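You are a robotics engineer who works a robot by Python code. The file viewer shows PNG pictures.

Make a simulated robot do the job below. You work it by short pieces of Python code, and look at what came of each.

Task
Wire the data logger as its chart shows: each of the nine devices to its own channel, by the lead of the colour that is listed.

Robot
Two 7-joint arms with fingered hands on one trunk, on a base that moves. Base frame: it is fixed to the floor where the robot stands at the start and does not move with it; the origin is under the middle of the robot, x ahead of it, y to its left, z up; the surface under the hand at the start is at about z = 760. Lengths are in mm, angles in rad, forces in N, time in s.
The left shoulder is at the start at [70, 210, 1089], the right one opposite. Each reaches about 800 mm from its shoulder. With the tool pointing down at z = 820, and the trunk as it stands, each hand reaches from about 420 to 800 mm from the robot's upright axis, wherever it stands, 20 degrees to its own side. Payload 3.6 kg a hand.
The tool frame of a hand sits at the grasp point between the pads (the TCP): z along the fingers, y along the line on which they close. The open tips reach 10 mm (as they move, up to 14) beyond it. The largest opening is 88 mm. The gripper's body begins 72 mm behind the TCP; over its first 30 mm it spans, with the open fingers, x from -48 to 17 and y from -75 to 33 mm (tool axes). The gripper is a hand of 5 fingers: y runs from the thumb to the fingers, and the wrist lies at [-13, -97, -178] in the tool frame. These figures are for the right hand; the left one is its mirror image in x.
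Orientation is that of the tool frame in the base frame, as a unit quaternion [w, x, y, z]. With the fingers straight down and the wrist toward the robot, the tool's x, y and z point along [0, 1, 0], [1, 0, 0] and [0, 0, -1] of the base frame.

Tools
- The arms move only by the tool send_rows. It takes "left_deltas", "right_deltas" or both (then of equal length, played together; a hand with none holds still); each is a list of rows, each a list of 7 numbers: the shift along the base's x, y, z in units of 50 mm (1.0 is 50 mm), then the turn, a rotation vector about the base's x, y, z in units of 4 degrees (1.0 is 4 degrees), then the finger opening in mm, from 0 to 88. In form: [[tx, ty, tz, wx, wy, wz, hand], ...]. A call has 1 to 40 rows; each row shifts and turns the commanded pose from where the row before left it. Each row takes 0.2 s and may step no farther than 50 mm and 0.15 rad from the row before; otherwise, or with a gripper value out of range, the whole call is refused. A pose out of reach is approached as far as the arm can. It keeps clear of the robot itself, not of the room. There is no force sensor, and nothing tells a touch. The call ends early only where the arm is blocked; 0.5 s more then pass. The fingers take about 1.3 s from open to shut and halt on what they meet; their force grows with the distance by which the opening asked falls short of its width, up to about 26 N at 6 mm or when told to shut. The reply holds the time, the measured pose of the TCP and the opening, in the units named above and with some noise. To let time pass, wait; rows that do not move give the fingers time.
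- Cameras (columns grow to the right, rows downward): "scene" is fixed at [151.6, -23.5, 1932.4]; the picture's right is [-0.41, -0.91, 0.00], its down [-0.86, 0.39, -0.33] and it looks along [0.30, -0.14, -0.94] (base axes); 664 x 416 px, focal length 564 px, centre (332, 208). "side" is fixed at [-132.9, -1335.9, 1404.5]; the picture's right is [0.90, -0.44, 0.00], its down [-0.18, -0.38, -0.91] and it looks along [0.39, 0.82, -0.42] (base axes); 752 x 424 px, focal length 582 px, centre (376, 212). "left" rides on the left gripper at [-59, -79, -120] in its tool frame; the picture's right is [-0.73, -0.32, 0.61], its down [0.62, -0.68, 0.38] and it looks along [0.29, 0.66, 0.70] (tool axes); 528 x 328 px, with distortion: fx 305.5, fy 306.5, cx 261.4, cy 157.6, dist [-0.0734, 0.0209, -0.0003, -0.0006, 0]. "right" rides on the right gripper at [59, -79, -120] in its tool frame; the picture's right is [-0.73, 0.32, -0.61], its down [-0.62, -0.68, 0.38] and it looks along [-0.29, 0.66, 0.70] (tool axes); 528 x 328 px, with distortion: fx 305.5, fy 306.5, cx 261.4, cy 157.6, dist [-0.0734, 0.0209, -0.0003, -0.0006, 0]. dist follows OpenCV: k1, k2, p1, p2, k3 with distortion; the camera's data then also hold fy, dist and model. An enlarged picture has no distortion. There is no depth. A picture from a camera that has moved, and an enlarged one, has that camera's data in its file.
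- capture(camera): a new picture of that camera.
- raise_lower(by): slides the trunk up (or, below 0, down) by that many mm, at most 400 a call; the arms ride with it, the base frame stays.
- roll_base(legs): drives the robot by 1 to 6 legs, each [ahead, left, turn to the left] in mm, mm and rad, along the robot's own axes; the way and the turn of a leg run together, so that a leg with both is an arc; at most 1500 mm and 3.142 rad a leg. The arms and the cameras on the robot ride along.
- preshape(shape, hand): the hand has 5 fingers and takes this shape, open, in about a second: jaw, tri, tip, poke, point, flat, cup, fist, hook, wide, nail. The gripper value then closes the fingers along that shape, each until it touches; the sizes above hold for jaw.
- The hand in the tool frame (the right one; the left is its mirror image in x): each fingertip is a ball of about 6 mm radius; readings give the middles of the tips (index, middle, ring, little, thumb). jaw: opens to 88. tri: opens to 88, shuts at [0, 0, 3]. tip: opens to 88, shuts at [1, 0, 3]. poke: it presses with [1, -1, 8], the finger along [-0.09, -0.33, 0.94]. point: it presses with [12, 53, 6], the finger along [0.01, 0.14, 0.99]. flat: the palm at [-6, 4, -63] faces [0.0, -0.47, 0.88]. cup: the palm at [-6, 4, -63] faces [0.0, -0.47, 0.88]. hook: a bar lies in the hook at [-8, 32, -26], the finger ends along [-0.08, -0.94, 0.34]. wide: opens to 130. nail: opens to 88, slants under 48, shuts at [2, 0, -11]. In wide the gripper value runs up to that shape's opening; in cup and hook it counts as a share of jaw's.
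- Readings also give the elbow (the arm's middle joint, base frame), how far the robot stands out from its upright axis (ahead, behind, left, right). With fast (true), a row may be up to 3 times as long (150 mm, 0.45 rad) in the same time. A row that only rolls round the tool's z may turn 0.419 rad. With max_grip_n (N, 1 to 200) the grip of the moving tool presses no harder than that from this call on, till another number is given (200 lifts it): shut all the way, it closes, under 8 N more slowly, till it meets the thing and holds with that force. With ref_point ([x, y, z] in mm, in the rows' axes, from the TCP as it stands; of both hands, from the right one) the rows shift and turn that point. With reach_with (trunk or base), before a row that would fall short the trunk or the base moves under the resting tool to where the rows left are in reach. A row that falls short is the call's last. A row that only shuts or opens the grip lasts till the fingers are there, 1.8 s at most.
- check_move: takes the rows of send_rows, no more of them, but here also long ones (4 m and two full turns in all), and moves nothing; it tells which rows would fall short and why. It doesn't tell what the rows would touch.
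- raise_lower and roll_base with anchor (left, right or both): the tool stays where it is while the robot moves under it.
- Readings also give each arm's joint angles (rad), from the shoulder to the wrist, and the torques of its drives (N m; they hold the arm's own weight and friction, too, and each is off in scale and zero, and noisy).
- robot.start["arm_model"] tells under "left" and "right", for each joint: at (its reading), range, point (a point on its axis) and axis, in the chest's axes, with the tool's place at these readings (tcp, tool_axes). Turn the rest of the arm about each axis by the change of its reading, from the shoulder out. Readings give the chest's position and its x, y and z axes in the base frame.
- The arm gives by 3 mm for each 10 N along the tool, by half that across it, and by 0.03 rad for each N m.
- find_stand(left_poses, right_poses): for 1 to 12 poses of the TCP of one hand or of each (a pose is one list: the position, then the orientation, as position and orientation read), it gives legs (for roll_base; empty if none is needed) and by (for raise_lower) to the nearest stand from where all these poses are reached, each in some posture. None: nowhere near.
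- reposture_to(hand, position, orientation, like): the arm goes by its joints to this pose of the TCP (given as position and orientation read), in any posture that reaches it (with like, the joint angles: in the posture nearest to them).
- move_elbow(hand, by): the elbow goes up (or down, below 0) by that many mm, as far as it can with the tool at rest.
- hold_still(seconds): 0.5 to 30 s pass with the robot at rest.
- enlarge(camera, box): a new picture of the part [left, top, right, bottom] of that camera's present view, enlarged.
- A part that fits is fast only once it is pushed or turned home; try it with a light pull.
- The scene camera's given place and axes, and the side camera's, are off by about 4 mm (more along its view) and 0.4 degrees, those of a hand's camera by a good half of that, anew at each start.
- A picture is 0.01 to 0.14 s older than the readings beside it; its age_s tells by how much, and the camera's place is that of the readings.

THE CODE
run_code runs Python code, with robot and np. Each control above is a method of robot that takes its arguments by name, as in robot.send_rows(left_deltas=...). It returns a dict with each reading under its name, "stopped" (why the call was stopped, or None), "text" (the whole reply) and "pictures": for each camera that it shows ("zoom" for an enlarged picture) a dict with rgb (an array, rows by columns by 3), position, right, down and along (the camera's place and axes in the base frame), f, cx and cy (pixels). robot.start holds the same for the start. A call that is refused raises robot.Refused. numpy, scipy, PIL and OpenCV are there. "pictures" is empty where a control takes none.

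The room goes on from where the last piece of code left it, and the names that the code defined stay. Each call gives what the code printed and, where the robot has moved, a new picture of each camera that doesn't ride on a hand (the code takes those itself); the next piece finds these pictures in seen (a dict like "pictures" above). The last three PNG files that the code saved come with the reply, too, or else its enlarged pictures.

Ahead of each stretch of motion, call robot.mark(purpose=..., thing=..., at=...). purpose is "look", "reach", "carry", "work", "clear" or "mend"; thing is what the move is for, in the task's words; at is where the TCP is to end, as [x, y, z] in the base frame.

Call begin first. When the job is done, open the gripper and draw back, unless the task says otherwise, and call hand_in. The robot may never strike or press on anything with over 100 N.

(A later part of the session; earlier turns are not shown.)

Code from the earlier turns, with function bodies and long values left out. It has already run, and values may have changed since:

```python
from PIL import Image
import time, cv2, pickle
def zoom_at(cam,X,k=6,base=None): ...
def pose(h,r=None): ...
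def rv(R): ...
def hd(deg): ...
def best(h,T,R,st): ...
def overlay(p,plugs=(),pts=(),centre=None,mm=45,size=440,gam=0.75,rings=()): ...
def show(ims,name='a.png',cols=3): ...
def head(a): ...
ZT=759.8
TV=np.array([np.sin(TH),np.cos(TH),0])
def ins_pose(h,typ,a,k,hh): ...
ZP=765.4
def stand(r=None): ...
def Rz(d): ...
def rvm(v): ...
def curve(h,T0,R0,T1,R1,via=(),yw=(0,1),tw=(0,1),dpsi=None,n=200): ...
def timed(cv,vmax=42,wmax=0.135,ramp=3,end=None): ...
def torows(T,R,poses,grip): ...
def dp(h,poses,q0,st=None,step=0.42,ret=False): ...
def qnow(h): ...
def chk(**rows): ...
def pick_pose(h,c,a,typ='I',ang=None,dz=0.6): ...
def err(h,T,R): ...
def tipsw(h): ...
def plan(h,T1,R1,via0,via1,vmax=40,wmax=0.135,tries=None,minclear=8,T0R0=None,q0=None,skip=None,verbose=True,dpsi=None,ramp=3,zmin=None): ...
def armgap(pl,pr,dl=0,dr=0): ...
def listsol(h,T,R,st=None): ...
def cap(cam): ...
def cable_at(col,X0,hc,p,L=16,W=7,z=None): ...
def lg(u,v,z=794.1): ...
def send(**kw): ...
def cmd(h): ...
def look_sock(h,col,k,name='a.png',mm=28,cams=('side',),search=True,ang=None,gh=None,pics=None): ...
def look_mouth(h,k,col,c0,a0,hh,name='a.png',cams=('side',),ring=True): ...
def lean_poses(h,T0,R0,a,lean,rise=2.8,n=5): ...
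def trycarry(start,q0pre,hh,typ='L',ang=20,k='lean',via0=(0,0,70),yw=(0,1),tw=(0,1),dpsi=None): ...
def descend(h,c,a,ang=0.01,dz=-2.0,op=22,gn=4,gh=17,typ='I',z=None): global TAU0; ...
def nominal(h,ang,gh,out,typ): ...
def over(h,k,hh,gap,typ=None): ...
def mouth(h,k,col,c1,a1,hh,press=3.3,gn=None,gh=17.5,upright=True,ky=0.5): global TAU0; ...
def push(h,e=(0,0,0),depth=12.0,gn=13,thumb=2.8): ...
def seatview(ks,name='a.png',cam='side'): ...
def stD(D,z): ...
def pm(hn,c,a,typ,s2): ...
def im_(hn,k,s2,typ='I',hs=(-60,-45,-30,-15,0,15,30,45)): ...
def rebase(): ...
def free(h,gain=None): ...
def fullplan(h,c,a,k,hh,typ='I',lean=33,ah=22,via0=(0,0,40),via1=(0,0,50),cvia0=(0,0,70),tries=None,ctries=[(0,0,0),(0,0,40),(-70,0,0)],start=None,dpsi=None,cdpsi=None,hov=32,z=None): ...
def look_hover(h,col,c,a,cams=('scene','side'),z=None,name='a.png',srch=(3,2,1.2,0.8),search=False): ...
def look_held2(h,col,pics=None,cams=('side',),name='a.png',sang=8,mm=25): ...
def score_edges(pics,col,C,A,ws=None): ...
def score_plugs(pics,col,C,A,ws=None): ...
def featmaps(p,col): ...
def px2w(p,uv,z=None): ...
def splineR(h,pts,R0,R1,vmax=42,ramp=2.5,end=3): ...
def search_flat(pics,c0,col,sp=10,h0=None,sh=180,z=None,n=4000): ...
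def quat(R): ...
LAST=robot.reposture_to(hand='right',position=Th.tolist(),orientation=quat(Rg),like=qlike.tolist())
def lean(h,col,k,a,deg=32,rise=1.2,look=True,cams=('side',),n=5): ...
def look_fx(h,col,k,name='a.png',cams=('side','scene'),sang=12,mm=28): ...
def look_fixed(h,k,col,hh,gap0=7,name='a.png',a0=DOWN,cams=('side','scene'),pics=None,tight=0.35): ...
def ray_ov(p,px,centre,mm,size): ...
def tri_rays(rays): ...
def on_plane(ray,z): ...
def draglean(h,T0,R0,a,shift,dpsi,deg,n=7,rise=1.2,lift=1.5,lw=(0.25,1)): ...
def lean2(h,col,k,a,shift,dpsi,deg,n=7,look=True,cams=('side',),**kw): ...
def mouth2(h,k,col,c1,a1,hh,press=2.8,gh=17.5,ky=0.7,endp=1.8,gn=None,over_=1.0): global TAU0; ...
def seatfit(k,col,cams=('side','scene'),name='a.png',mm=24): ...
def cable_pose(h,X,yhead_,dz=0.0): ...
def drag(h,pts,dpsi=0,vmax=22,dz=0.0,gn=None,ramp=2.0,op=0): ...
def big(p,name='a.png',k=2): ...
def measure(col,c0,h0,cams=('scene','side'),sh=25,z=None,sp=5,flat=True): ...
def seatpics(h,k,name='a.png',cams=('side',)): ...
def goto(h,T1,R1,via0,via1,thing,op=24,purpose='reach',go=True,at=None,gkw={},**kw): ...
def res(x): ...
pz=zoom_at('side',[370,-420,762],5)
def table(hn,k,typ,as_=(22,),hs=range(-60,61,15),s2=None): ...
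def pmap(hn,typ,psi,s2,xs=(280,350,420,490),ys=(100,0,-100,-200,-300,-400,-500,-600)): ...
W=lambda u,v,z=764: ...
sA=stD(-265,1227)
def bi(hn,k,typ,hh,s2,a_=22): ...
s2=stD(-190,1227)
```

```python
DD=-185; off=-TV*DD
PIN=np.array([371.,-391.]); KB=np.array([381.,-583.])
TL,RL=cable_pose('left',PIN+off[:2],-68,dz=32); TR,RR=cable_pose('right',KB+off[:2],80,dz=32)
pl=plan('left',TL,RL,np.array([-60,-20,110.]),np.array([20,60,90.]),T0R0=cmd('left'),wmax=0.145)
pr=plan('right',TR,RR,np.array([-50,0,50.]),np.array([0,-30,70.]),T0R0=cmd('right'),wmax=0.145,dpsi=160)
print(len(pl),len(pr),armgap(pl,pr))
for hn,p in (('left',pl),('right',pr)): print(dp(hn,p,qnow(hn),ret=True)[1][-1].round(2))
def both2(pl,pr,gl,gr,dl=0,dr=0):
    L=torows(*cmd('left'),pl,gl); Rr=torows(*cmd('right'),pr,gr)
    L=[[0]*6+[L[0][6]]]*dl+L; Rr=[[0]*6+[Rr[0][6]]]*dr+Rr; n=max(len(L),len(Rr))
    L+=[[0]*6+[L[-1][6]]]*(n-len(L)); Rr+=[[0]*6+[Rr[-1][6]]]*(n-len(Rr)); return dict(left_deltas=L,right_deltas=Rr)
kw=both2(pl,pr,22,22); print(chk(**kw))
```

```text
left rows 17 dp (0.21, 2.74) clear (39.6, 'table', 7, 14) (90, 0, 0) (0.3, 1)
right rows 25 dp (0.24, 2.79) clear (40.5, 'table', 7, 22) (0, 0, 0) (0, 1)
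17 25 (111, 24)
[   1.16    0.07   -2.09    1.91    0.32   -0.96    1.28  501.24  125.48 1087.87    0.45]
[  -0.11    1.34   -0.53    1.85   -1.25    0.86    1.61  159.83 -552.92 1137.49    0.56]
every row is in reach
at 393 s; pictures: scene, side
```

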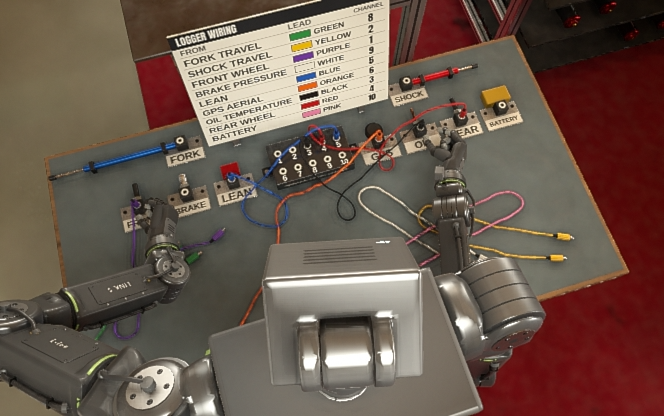

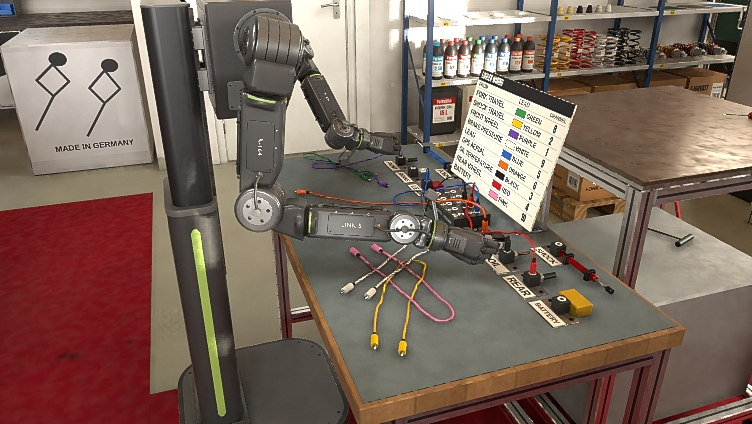

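```python
robot.mark(purpose='reach',thing='pink lead (to slide it out from under the white and yellow leads)',at=[381,-583,770])
send(**kw); err('left',TL,RL); err('right',TR,RR)
```

```text
left t=399.9 pos err [ 2.02  1.75 -0.09] rot err deg [0.09 0.13 0.26] open 22.6 q [ 0.94  0.18 -1.89  1.91  0.29 -1.03  1.02] m=0.39 chest z 1227.0
right t=399.9 pos err [ 0.14 -2.48  1.21] rot err deg [0.01 0.11 0.02] open 22.9 q [-0.35  1.07 -0.08  1.84  1.64 -1.14 -1.46] m=0.27 chest z 1227.0
at 400 s; pictures: scene, side
```

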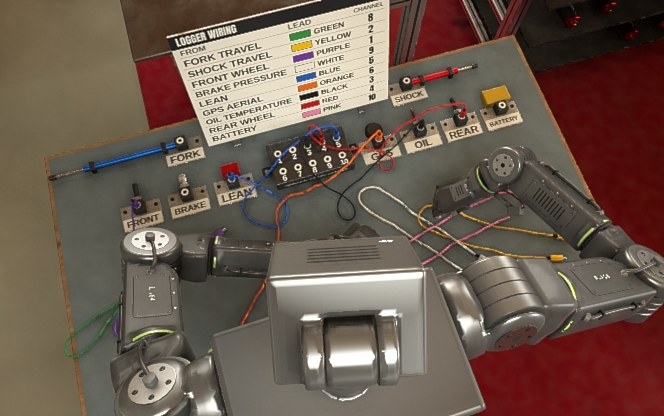

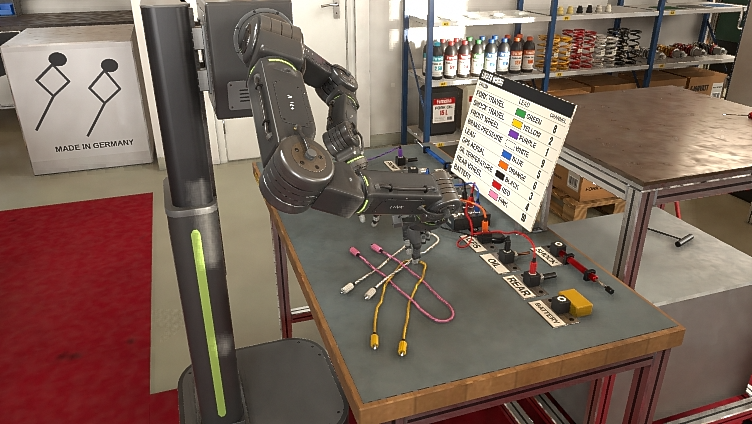

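```python
LAST=robot.raise_lower(by=28); print(LAST['stopped'])
LAST=robot.roll_base(legs=[[0,DD,0]]); print(LAST['stopped'],LAST['robot x, y, heading']); rebase(); st=stand(); print(st,pose('left')[0],pose('right')[0])
pL=zoom_at('left',np.r_[PIN,765],1.6); pR=zoom_at('right',np.r_[KB,762],1.6); pS=zoom_at('side',[375,-470,762],5)
show([overlay(pL,[],pts=[np.r_[PIN,765]],centre=np.r_[PIN,765],mm=80,size=560),overlay(pR,[],pts=[np.r_[KB,762]],centre=np.r_[KB,762],mm=80,size=560)],'b.png'); big(pS,'a.png',1.8)
```

```text
None
None [112.7, -220.8, -0.112]
(np.float64(114.3), np.float64(-226.1), np.float64(-0.11343912198194481), np.float64(1253.5)) [ 375.4 -387.6  830.4] [ 383.9 -584.5  830.8]
at 403 s; pictures: scene, side, b.png, a.png
```

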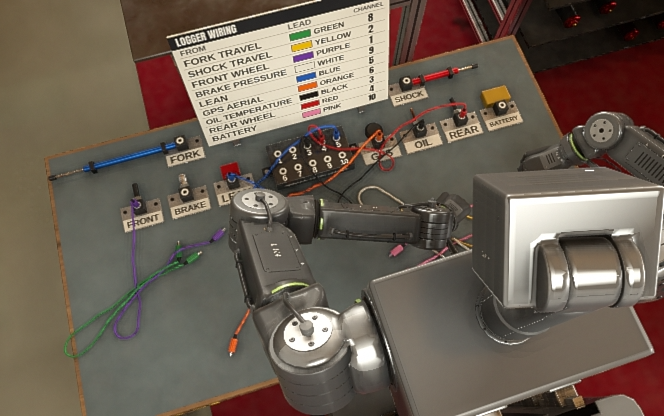

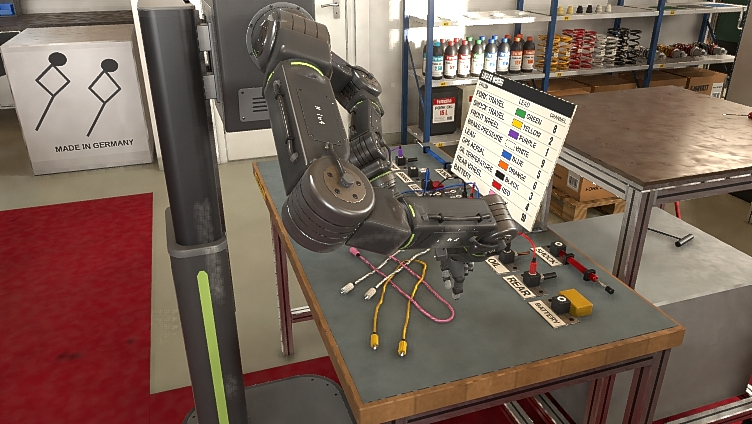

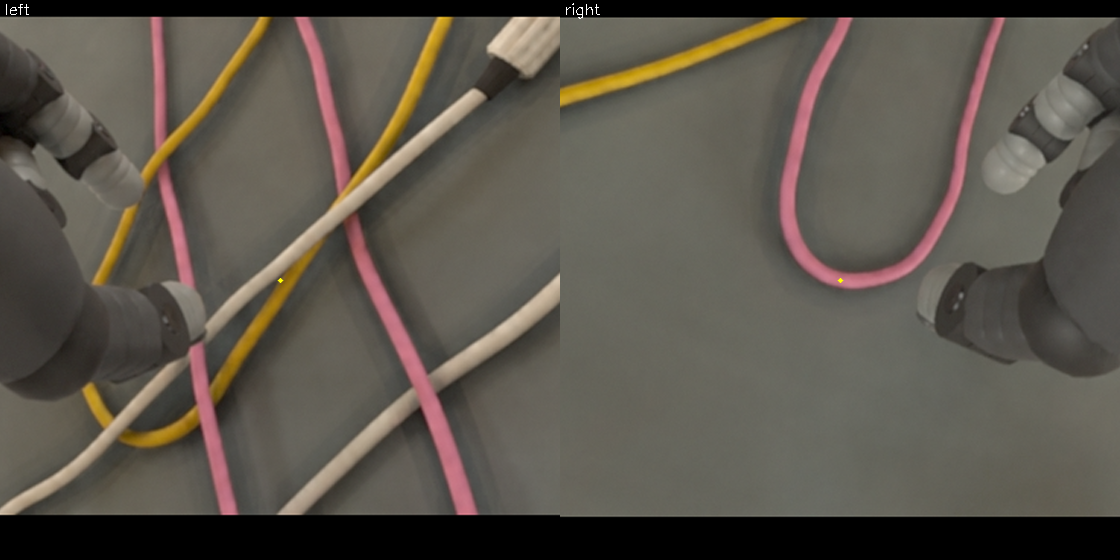

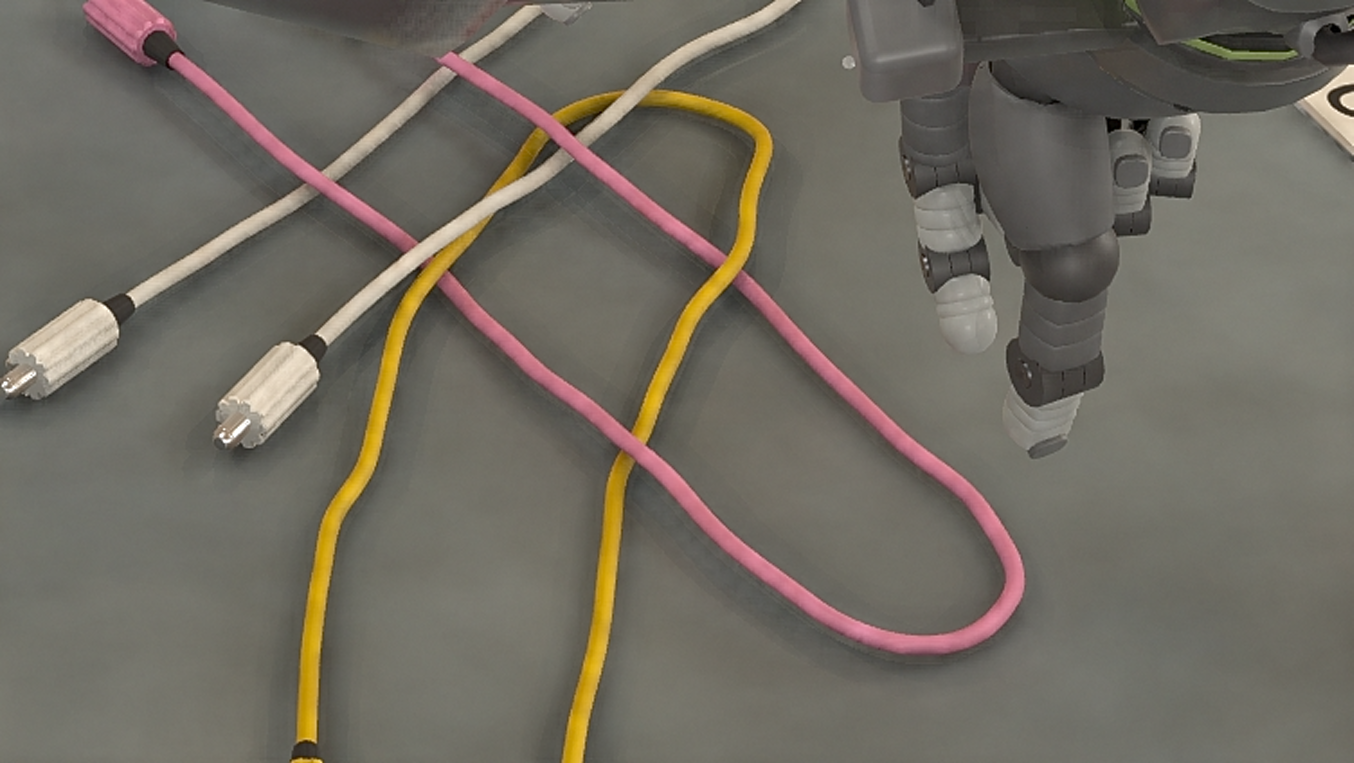

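```python
TL,RL=cable_pose('left',np.array([371.,-391.5]),-66,dz=-0.4); TR,RR=cable_pose('right',np.array([383.,-583.]),84,dz=-0.4)
def down_to(hn,T1,R1,vmax=22): T0,R0=cmd(hn); return timed(curve(hn,T0,R0,T1,R1,via=[T1+[0,0,25]],yw=(0,0.7)),vmax=vmax,ramp=1.8,end=3)
pl=down_to('left',TL,RL); pr=down_to('right',TR,RR); kw=both2(pl,pr,24,22)
kw['left_deltas'].append([0,0,0,0,0,0,0]); kw['right_deltas'].append([0,0,0,0,0,0,0]); s=chk(**kw); print(s)
if s.endswith('every row is in reach'):
    send(**kw,max_grip_n=8); err('left',TL,RL); err('right',TR,RR)
    for hn in ('left','right'): print(LAST[hn+'_fingertips'][0],LAST[hn+'_fingertips'][4])
    pL=zoom_at('left',np.r_[PIN,765],1.8); pR=zoom_at('right',np.r_[KB,762],2.2); pS=zoom_at('side',[375,-470,762],5)
    show([overlay(pL,[],pts=tipsw('left'),centre=np.r_[PIN,765],mm=55,size=560),overlay(pR,[],pts=tipsw('right'),centre=np.r_[KB,762],mm=45,size=560)],'b.png'); big(pS,'a.png',1.8)
```

```text
every row is in reach
left t=406.5 pos err [-0.15 -0.6   1.21] rot err deg [-0.02  0.11 -0.23] open 0.2 q [ 0.84  0.14 -1.94  1.73  0.18 -0.92  1.05] m=0.49 chest z 1254.2
right t=406.5 pos err [ 1.13 -1.55  1.01] rot err deg [ 0.1  -0.35  0.04] open 0.2 q [-0.22  0.94 -0.23  1.64  1.57 -1.17 -1.64] m=0.25 chest z 1254.2
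[-1.0, 4.7, 5.0] [1.2, -7.9, 3.7]
[1.9, 4.4, 3.6] [-0.2, -3.7, 3.2]
at 406 s; pictures: scene, side, b.png, a.png
```

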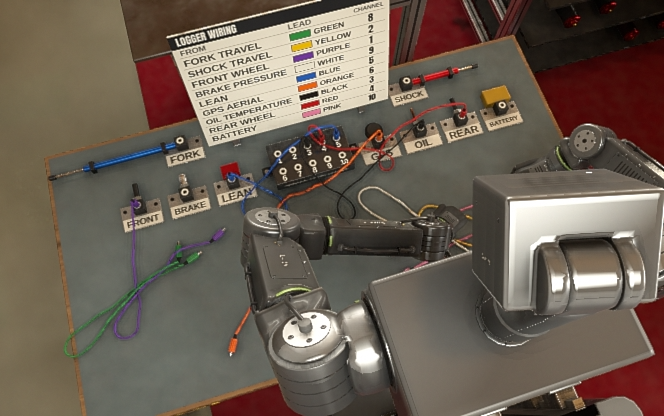

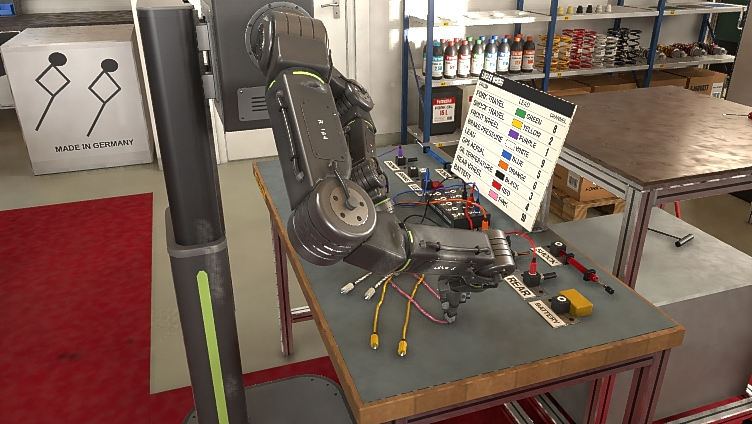

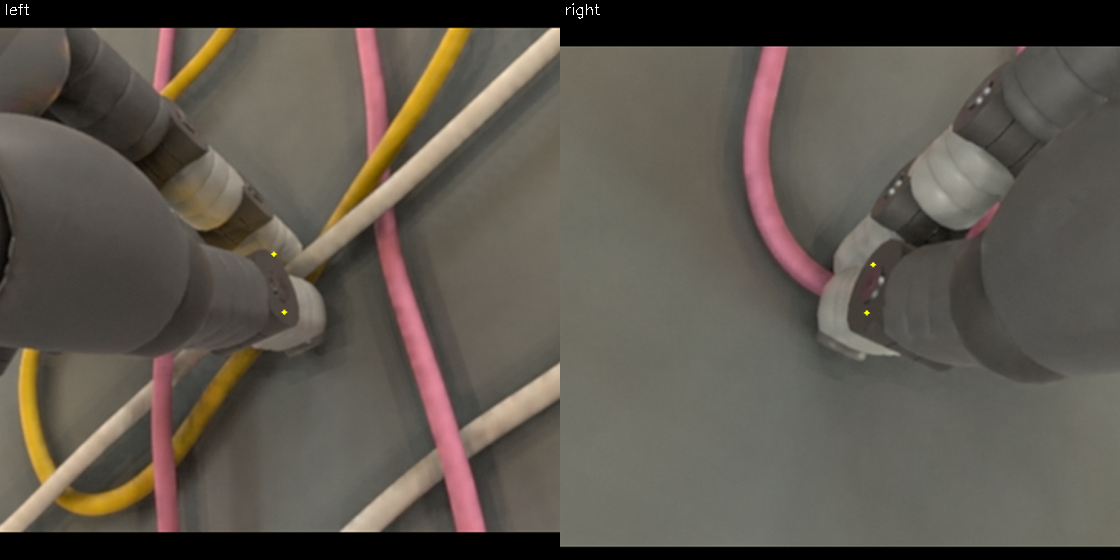

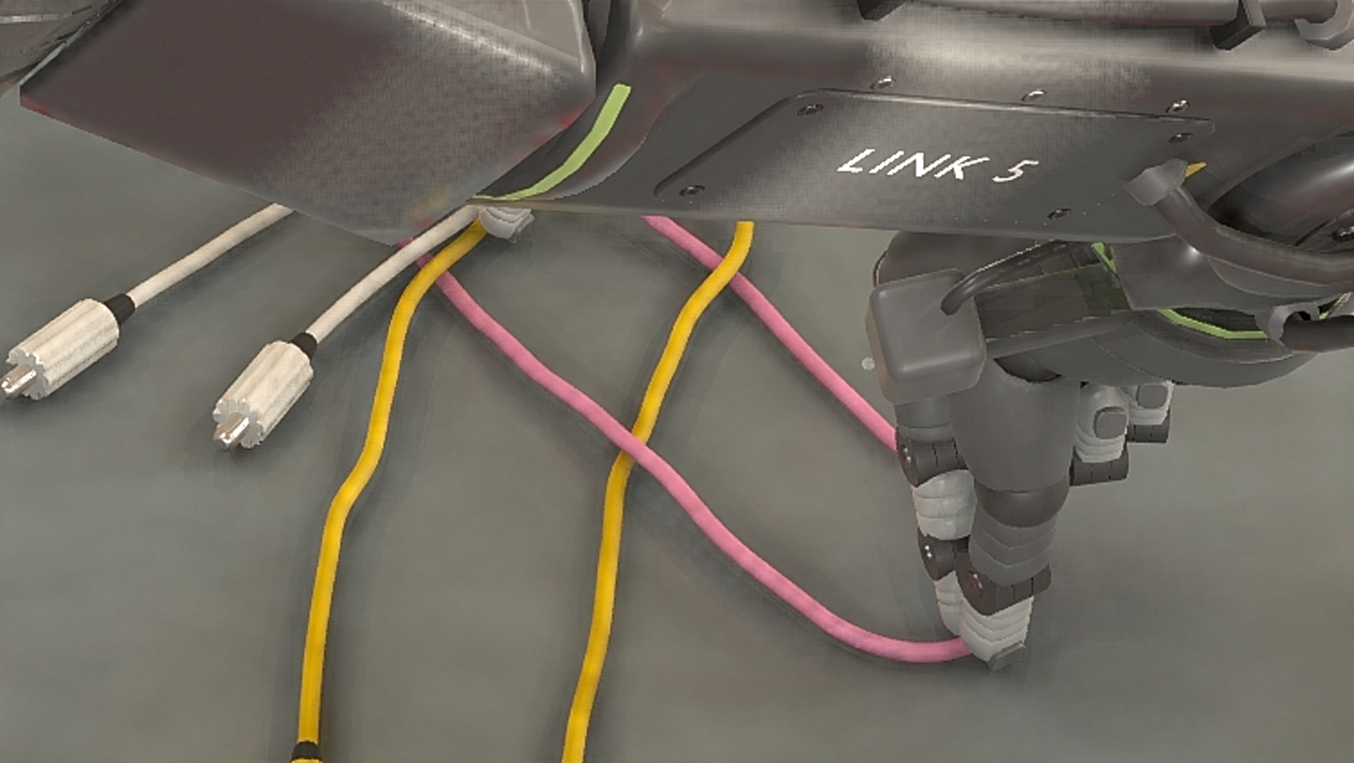

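```python
robot.mark(purpose='work',thing='pink lead: slide it out from under the white and yellow leads',at=[388,-712,770])
drag('right',[(388,-712)],dpsi=-20,dz=0.4,vmax=22)
pS=zoom_at('side',[370,-500,762],4); big(pS,'a.png',1.8); Image.fromarray(np.hstack([cv2.resize(cap(hn)['rgb'],None,fx=1.3,fy=1.3) for hn in ('left','right')])).save('b.png')
```

```text
right t=408.7 pos err [ 0.88 -0.31 -1.49] rot err deg [ 0.06 -0.25 -0.02] open 0.2 q [-0.22  0.97 -0.04  1.28  1.76 -1.18 -1.75] m=0.23 chest z 1255.2
dF [-0.9  -3.43  7.23] [2.6, -6.2, -0.2] [-5.7, 4.7, 0.5]
at 411 s; pictures: scene, side, a.png, b.png
```

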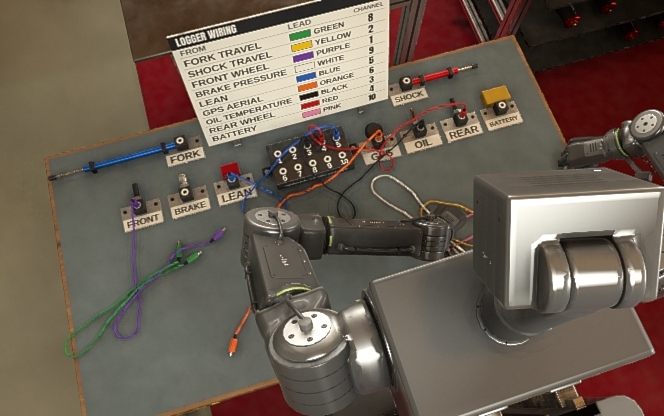

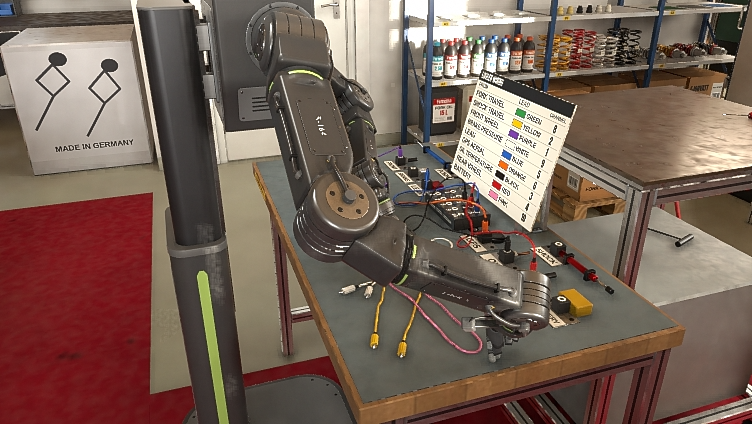

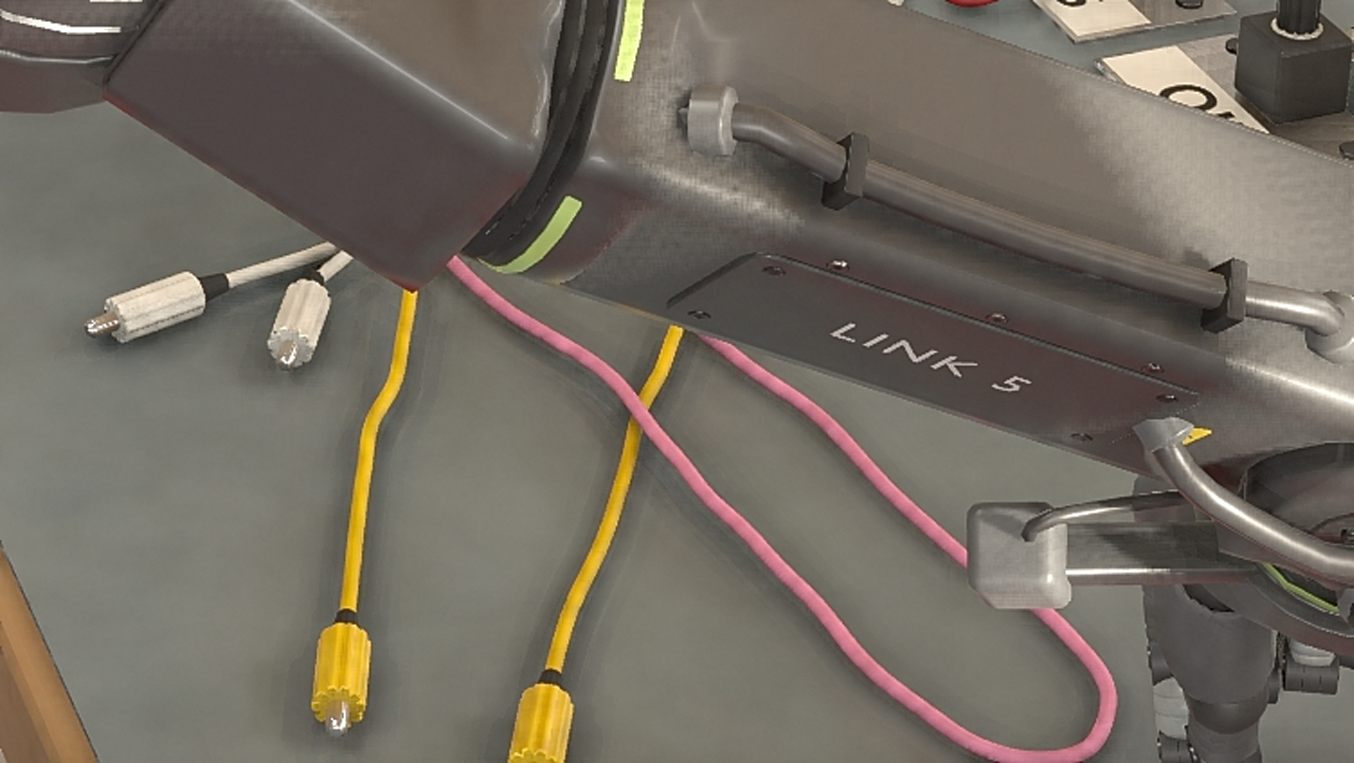

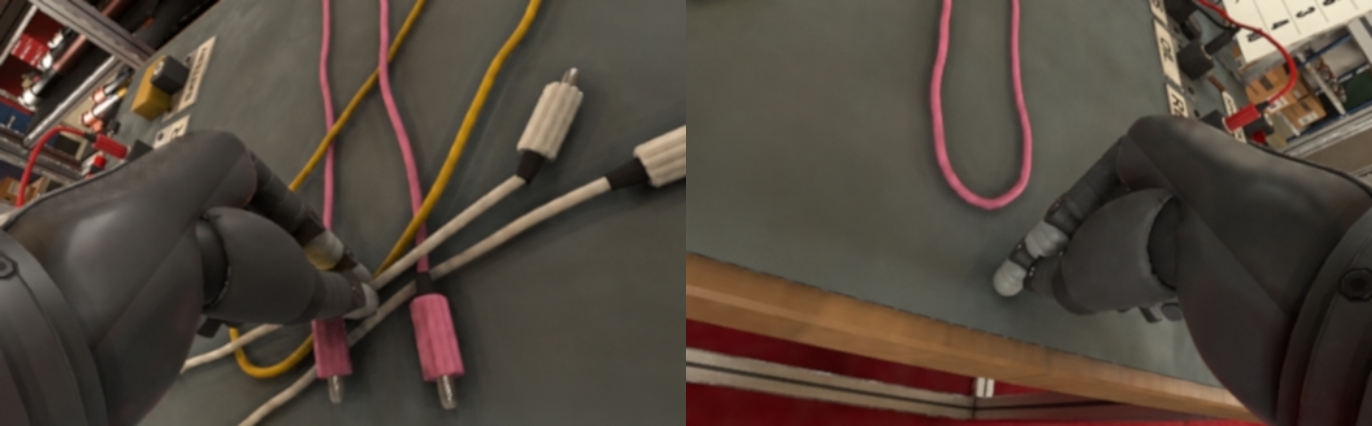

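```python
h='right'; pR=zoom_at(h,[390,-675,762],2.2); hr=cap(h)
ap=px2w(hr,((990-686)/1.3,203/1.3),762.3); print(ap); r=cable_at('pink',ap,0,pR,L=6)
print(px2w(pS,(1075/1.8,752/1.8),762.3), [px2w(hr,(u/1.3,v/1.3),ZT).round(0) for u,v in ((0,255),(300,318),(560,390))])
show([overlay(pR,[],pts=[ap],centre=ap,mm=55,size=500)])
```

```text
[ 379.   -681.37  762.3 ]
right 7 [ 379.   -681.1   762.09] head 16.9 width 5.3 res 0.54
[ 376.28 -681.81  762.3 ] [array([ 286., -723.,  760.]), array([ 379., -729.,  760.]), array([ 571., -756.,  760.])]
at 413 s; pictures: a.png
```

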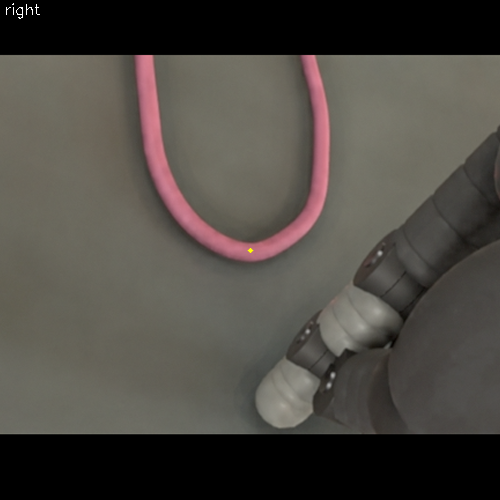

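```python
T0,R0=cmd(h); T1,R1=cable_pose(h,np.array([379.,-680.]),72,dz=-0.8)
P=[T0+[0,1,5],T0*0.7+T1*0.3+[0,0,13],T0*0.2+T1*0.8+[0,0,13],T1+[0,0,5],T1]; Rs=[rvm(rv(R1@R0.T)*s)@R0 for s in (0,0.4,0.9,1,1)]
rows=torows(T0,R0,list(zip(P,Rs)),[20]*5)+[[0,0,0,0,0,0,2.5]]; s=chk(right_deltas=rows); print(s)
robot.mark(purpose='mend',thing='pink lead: take the bight again',at=T1.round(0).tolist()); send(right_deltas=rows); err(h,T1,R1); print(LAST[h+'_fingertips'][0],LAST[h+'_fingertips'][4])
pR=zoom_at(h,[380,-680,762],2.2)
robot.mark(purpose='work',thing='pink lead: slide it out from under the white and yellow leads',at=[415,-727,770])
drag(h,[(392,-712),(418,-727)],dpsi=6,dz=0,vmax=14,op=2.5)
Image.fromarray(np.hstack([cv2.resize(cap(hn)['rgb'],None,fx=1.3,fy=1.3) for hn in ('left','right')])).save('b.png'); show([overlay(pR,[],centre=ap,mm=45,size=400)])
```

```text
every row is in reach
right t=417.7 pos err [ 1.12 -0.66  2.31] rot err deg [-0.15 -0.21  0.17] open 8.5 q [-0.26  0.98 -0.07  1.4   1.72 -1.2  -1.77] m=0.22 chest z 1255.3
[1.4, 7.8, 3.0] [0.7, -12.6, 3.3]
right t=420.1 pos err [ 0.87 -1.1   0.21] rot err deg [ 0.24  0.09 -0.06] open 1.8 q [ 0.17  0.98 -0.39  1.    1.79 -1.35 -2.  ] m=0.06 chest z 1254.9
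dF [ 1.12 -3.96  4.83] [2.5, 4.2, 2.5] [-0.3, -3.0, 0.7]
at 420 s; pictures: scene, side, b.png, a.png
```

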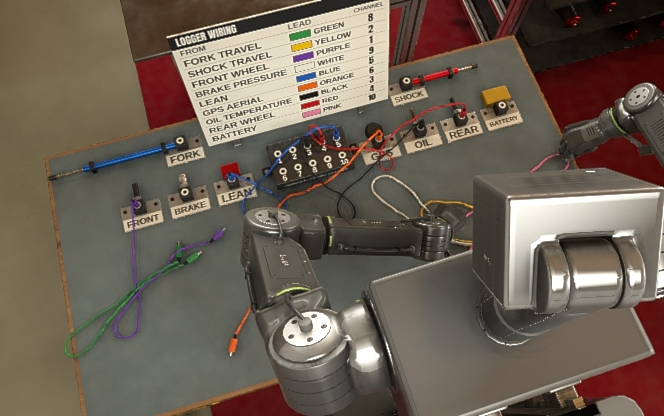

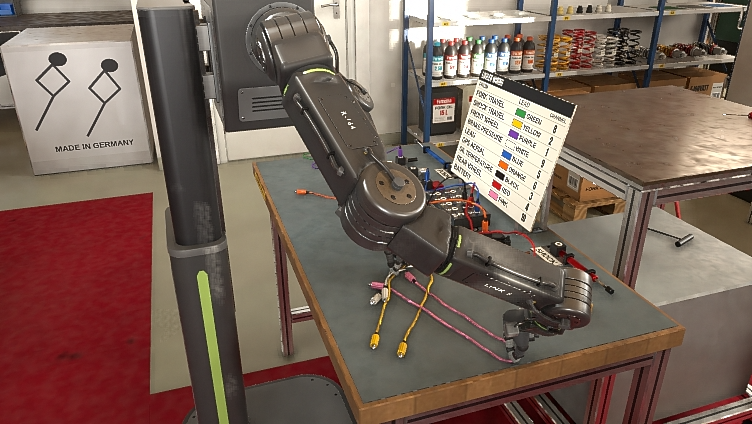

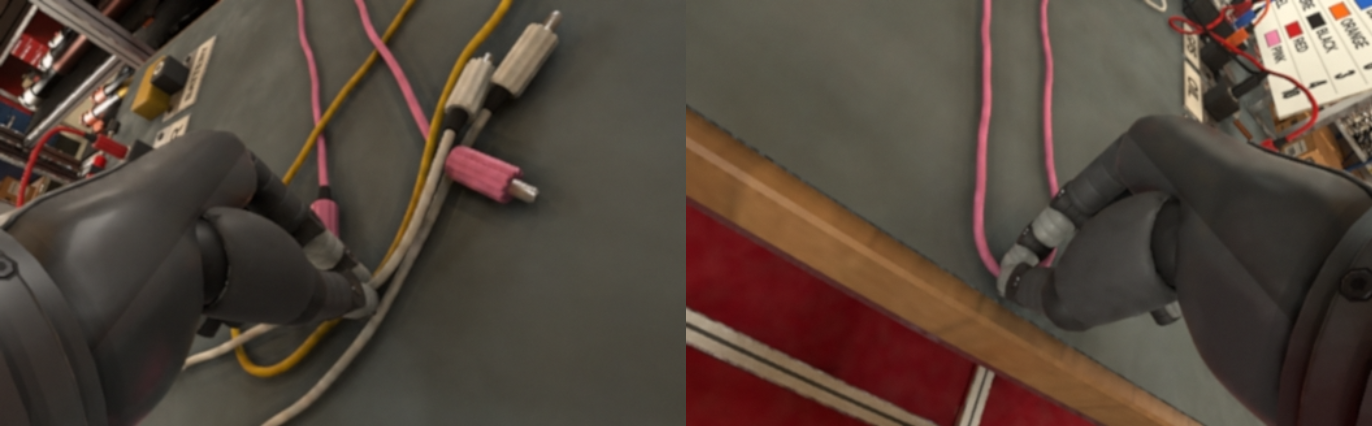

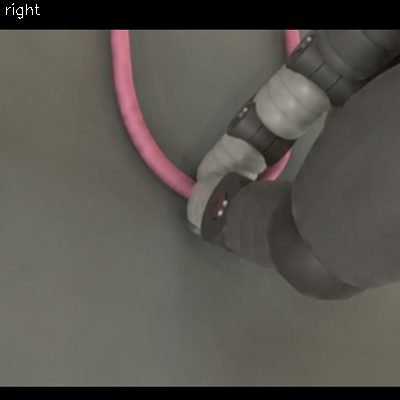

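```python
pS=zoom_at('side',[340,-440,765],8); big(pS,'a.png',1.8)
pL=zoom_at('left',[350,-420,765],2.0); big(pL,'b.png',2.2); print(LAST['left_fingertips'],cmd('left')[0],pose('left')[0])
```

```text
[[-1.9, 1.6, 3.3], [7.7, -2.2, -48.0], [22.2, -3.6, -55.0], [30.8, -4.7, -58.6], [0.6, -6.2, 3.7]] [ 371.15 -391.1   769.49] [ 370.9 -393.2  769.8]
at 420 s; pictures: a.png, b.png
```

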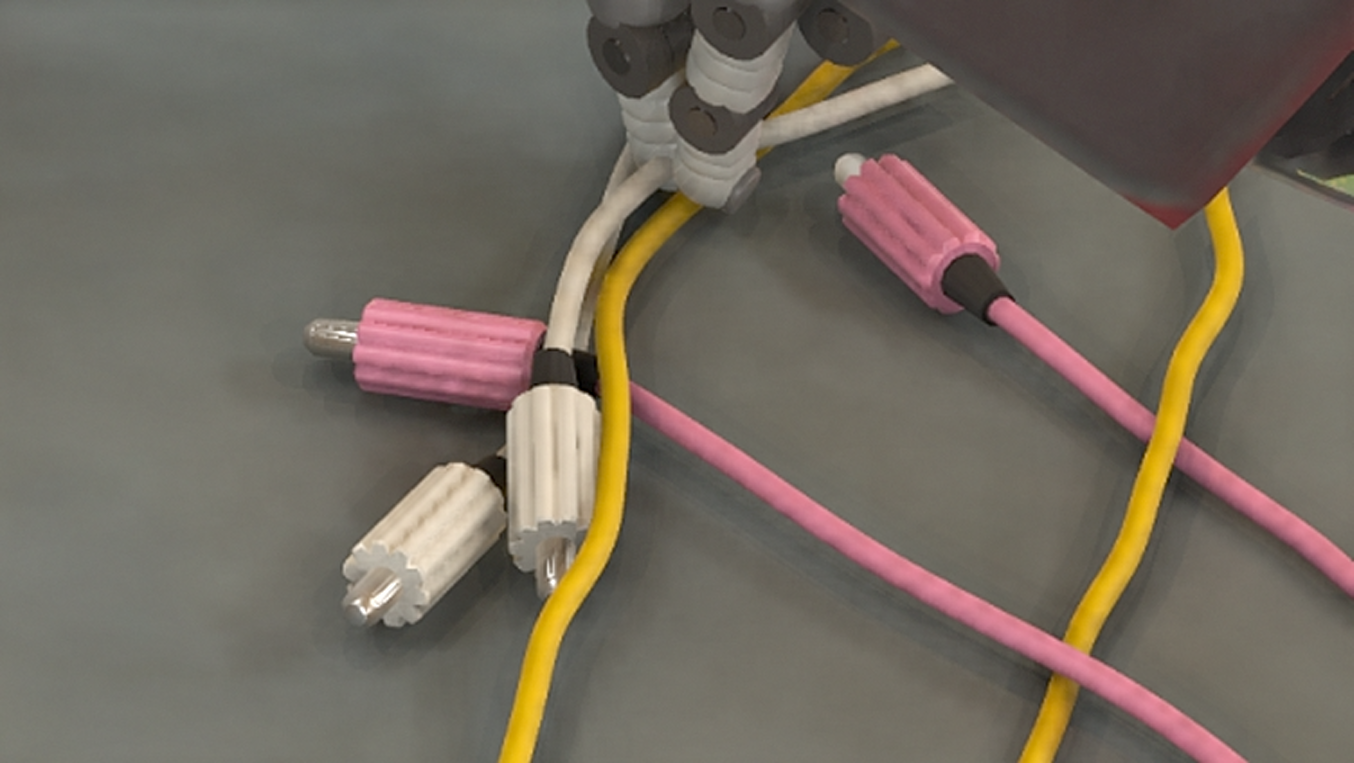

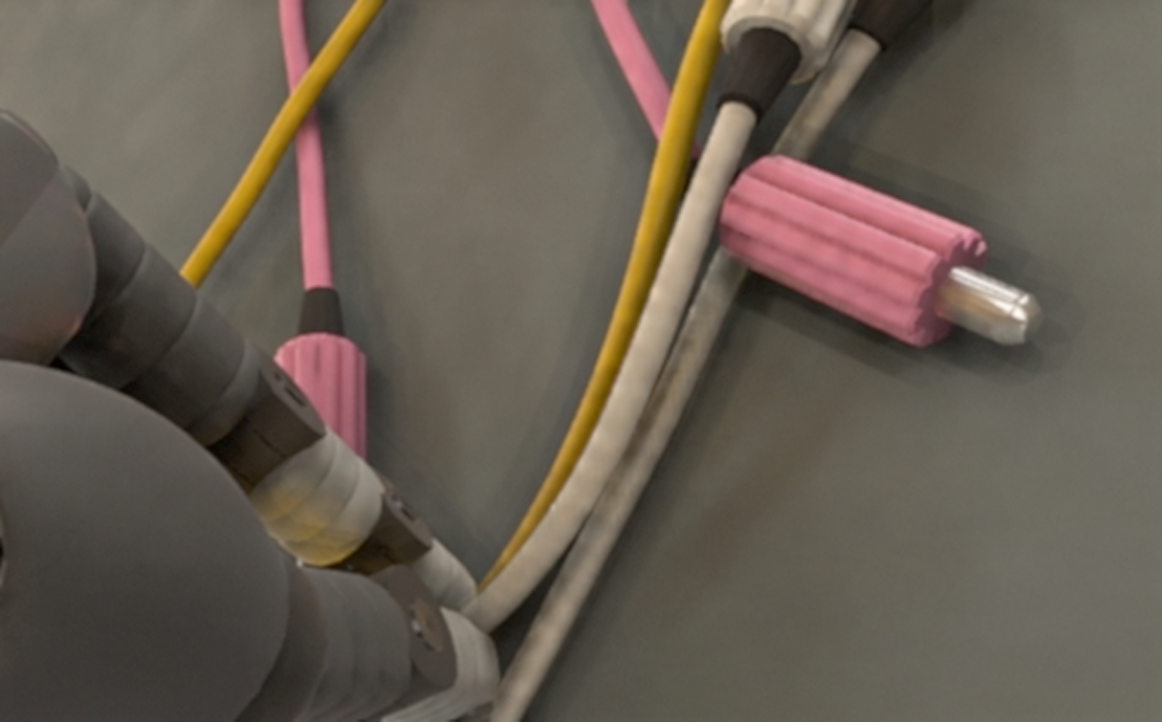

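```python
h='left'; T0,R0=cmd(h); print(head(R0[:,1]))
R1=Rz(50)@R0
pts=[T0,T0+[-8,-10,35],T0+[-8,-5,80],T0+[5,50,112],T0+[25,130,112]]
ps=splineR(h,pts,R0,R1,vmax=26,ramp=2.5); rows=torows(T0,R0,ps,0); s=chk(left_deltas=rows); print(s,len(rows),dp(h,ps,qnow(h)))
if s.endswith('every row is in reach'):
    robot.mark(purpose='carry',thing='white lead: lift it off the pink and yellow leads',at=[425,-130,775]); send(left_deltas=rows,max_grip_n=4); err(h,*ps[-1])
    pS=zoom_at('side',[370,-350,800],4); big(pS,'a.png',1.8); big(cap('left'),'b.png',1.6)
```

```text
-66.00000000645105
every row is in reach 12 (0.05, 5.49)
left t=423.1 pos err [ 0.45 -2.   -2.99] rot err deg [-0.09 -0.07  0.06] open 0.2 q [ 1.69 -0.2  -2.48  2.31  0.56 -1.41  2.71] m=0.01 chest z 1253.2
at 425 s; pictures: scene, side, a.png, b.png
```

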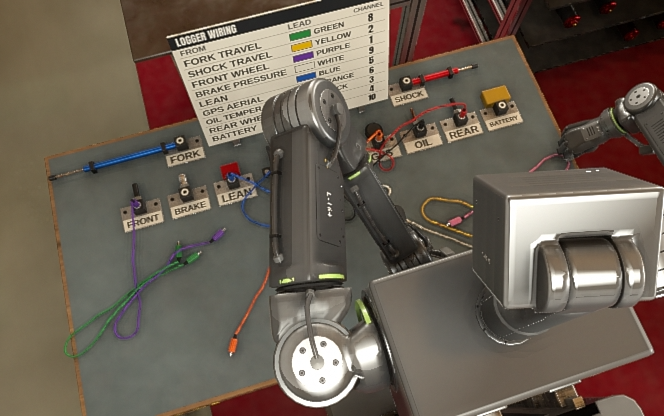

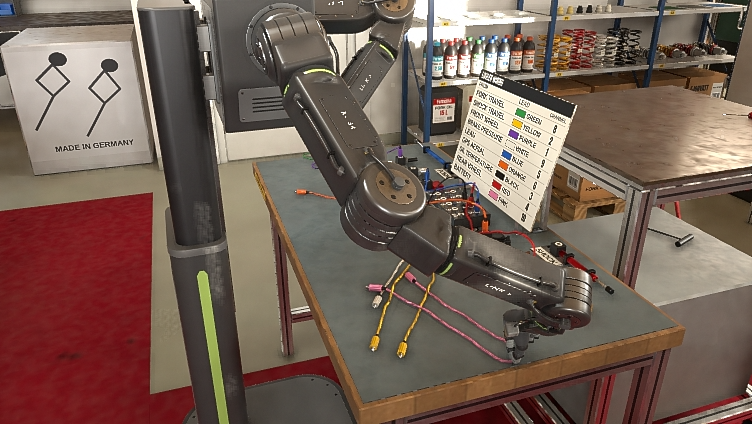

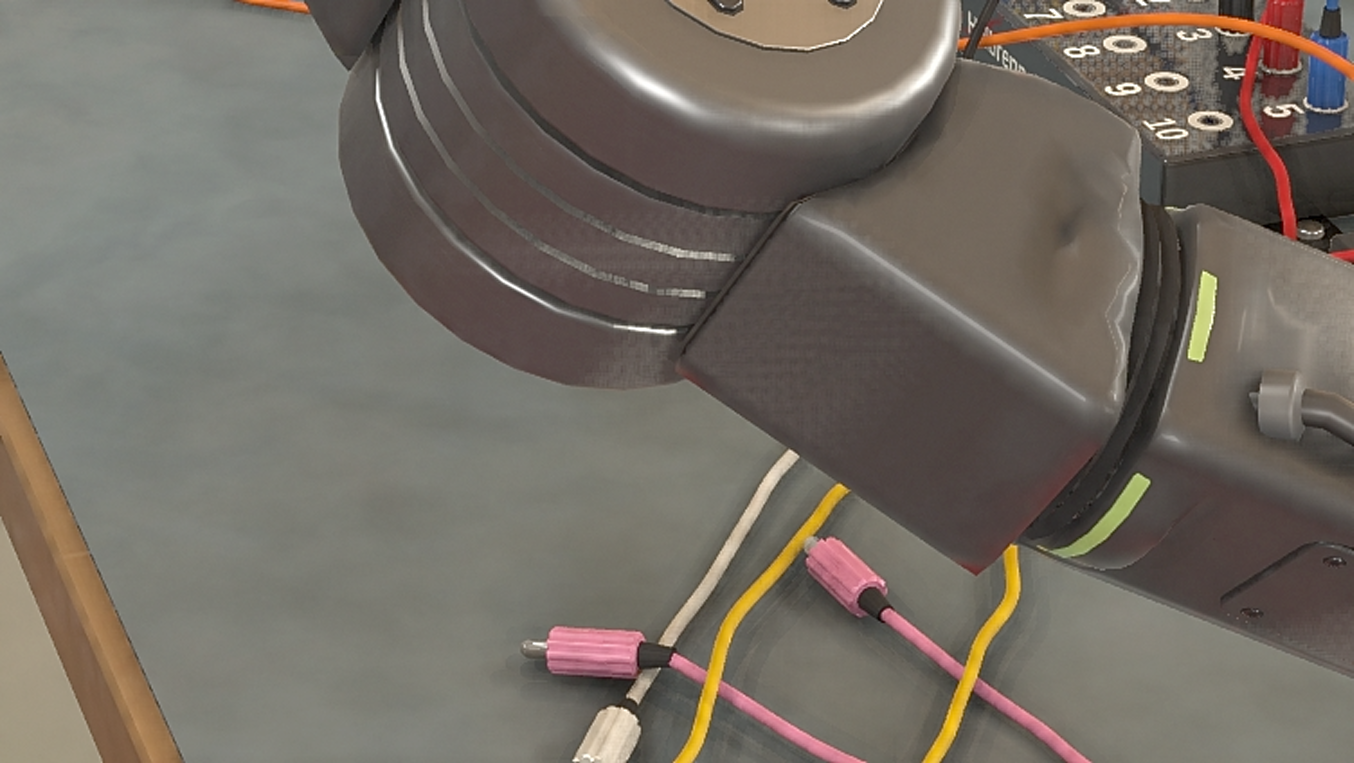

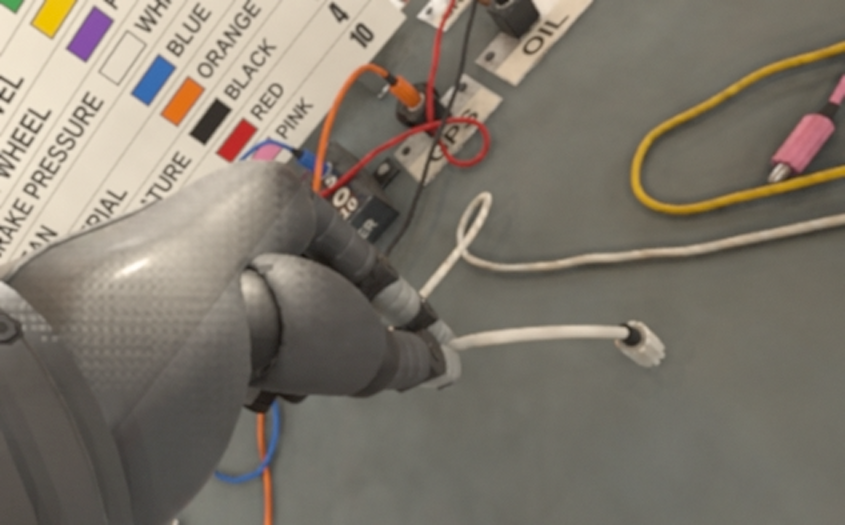

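```python
T0,R0=cmd(h)
pts=[T0,T0+[12,45,-28],T0+[24,92,-72],np.array([430,-118,774.])]
for dy in (-20,-10,0):
    ps=splineR(h,pts,R0,Rz(dy)@R0,vmax=28,ramp=2.0); rows=torows(T0,R0,ps,0); s=chk(left_deltas=rows); print(dy,s,len(rows),dp(h,ps,qnow(h)))
ps=splineR(h,pts,R0,Rz(-12)@R0,vmax=28,ramp=2.0); rows=torows(T0,R0,ps,0); s=chk(left_deltas=rows)
if s.endswith('every row is in reach'):
    send(left_deltas=rows); err(h,*ps[-1]); big(cap('left'),'b.png',1.6); big(zoom_at('scene',[430,-200,765],3),'a.png')
```

```text
-20 every row is in reach 9 (-1, 2)
-10 left hand would fall short: row 3 (row 3: joint 3, 6 at its end (1 is at the shoulder); short by 19.0 mm and 0.017 rad; another posture of the arm reaches the last pose; with reach_with the robot looks for a place from which the rows are in reach) 9 (-1, 1)
0 left hand would fall short: row 3, 5 (row 3: joint 3, 6 at its end (1 is at the shoulder); short by 20.0 mm and 0.017 rad; another posture of the arm reaches the last pose; with reach_with the robot looks for a place from which the rows are in reach) 9 (-1, 1)
at 425 s; pictures: scene, side
```

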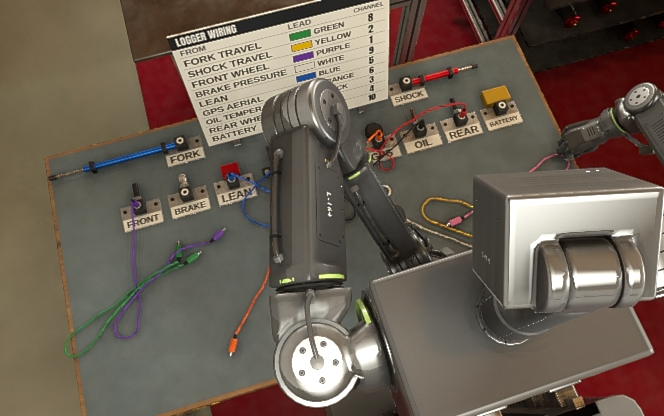

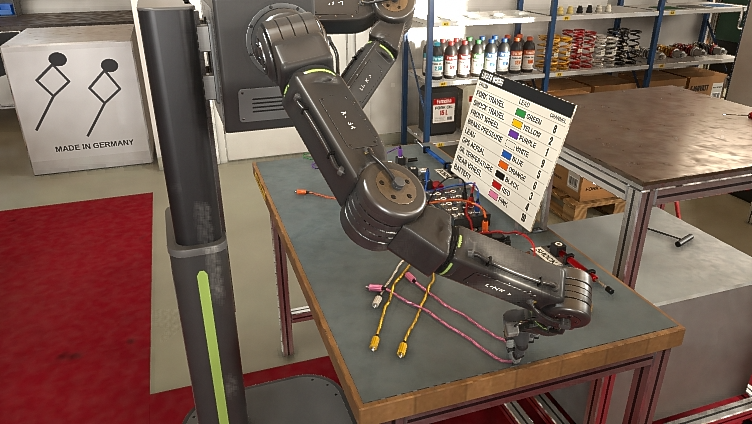

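```python
for dy in (-32,-40):
    ps=splineR(h,pts,R0,Rz(dy)@R0,vmax=26,ramp=2.0); rows=torows(T0,R0,ps,0); s=chk(left_deltas=rows); print(dy,s,len(rows),dp(h,ps,qnow(h)))
    if s.endswith('every row is in reach'):
        send(left_deltas=rows); err(h,*ps[-1]); big(cap('left'),'b.png',1.6); big(zoom_at('scene',[430,-200,765],3),'a.png'); break
```

```text
-32 every row is in reach 10 (-1, 2)
left t=427.5 pos err [ 0.1 -0.  -0.6] rot err deg [ 0.26 -0.02  0.2 ] open 0.2 q [ 1.25  0.8  -2.48  2.11 -0.34 -0.77  1.75] m=0.08 chest z 1253.2
at 428 s; pictures: scene, side, b.png, a.png
```

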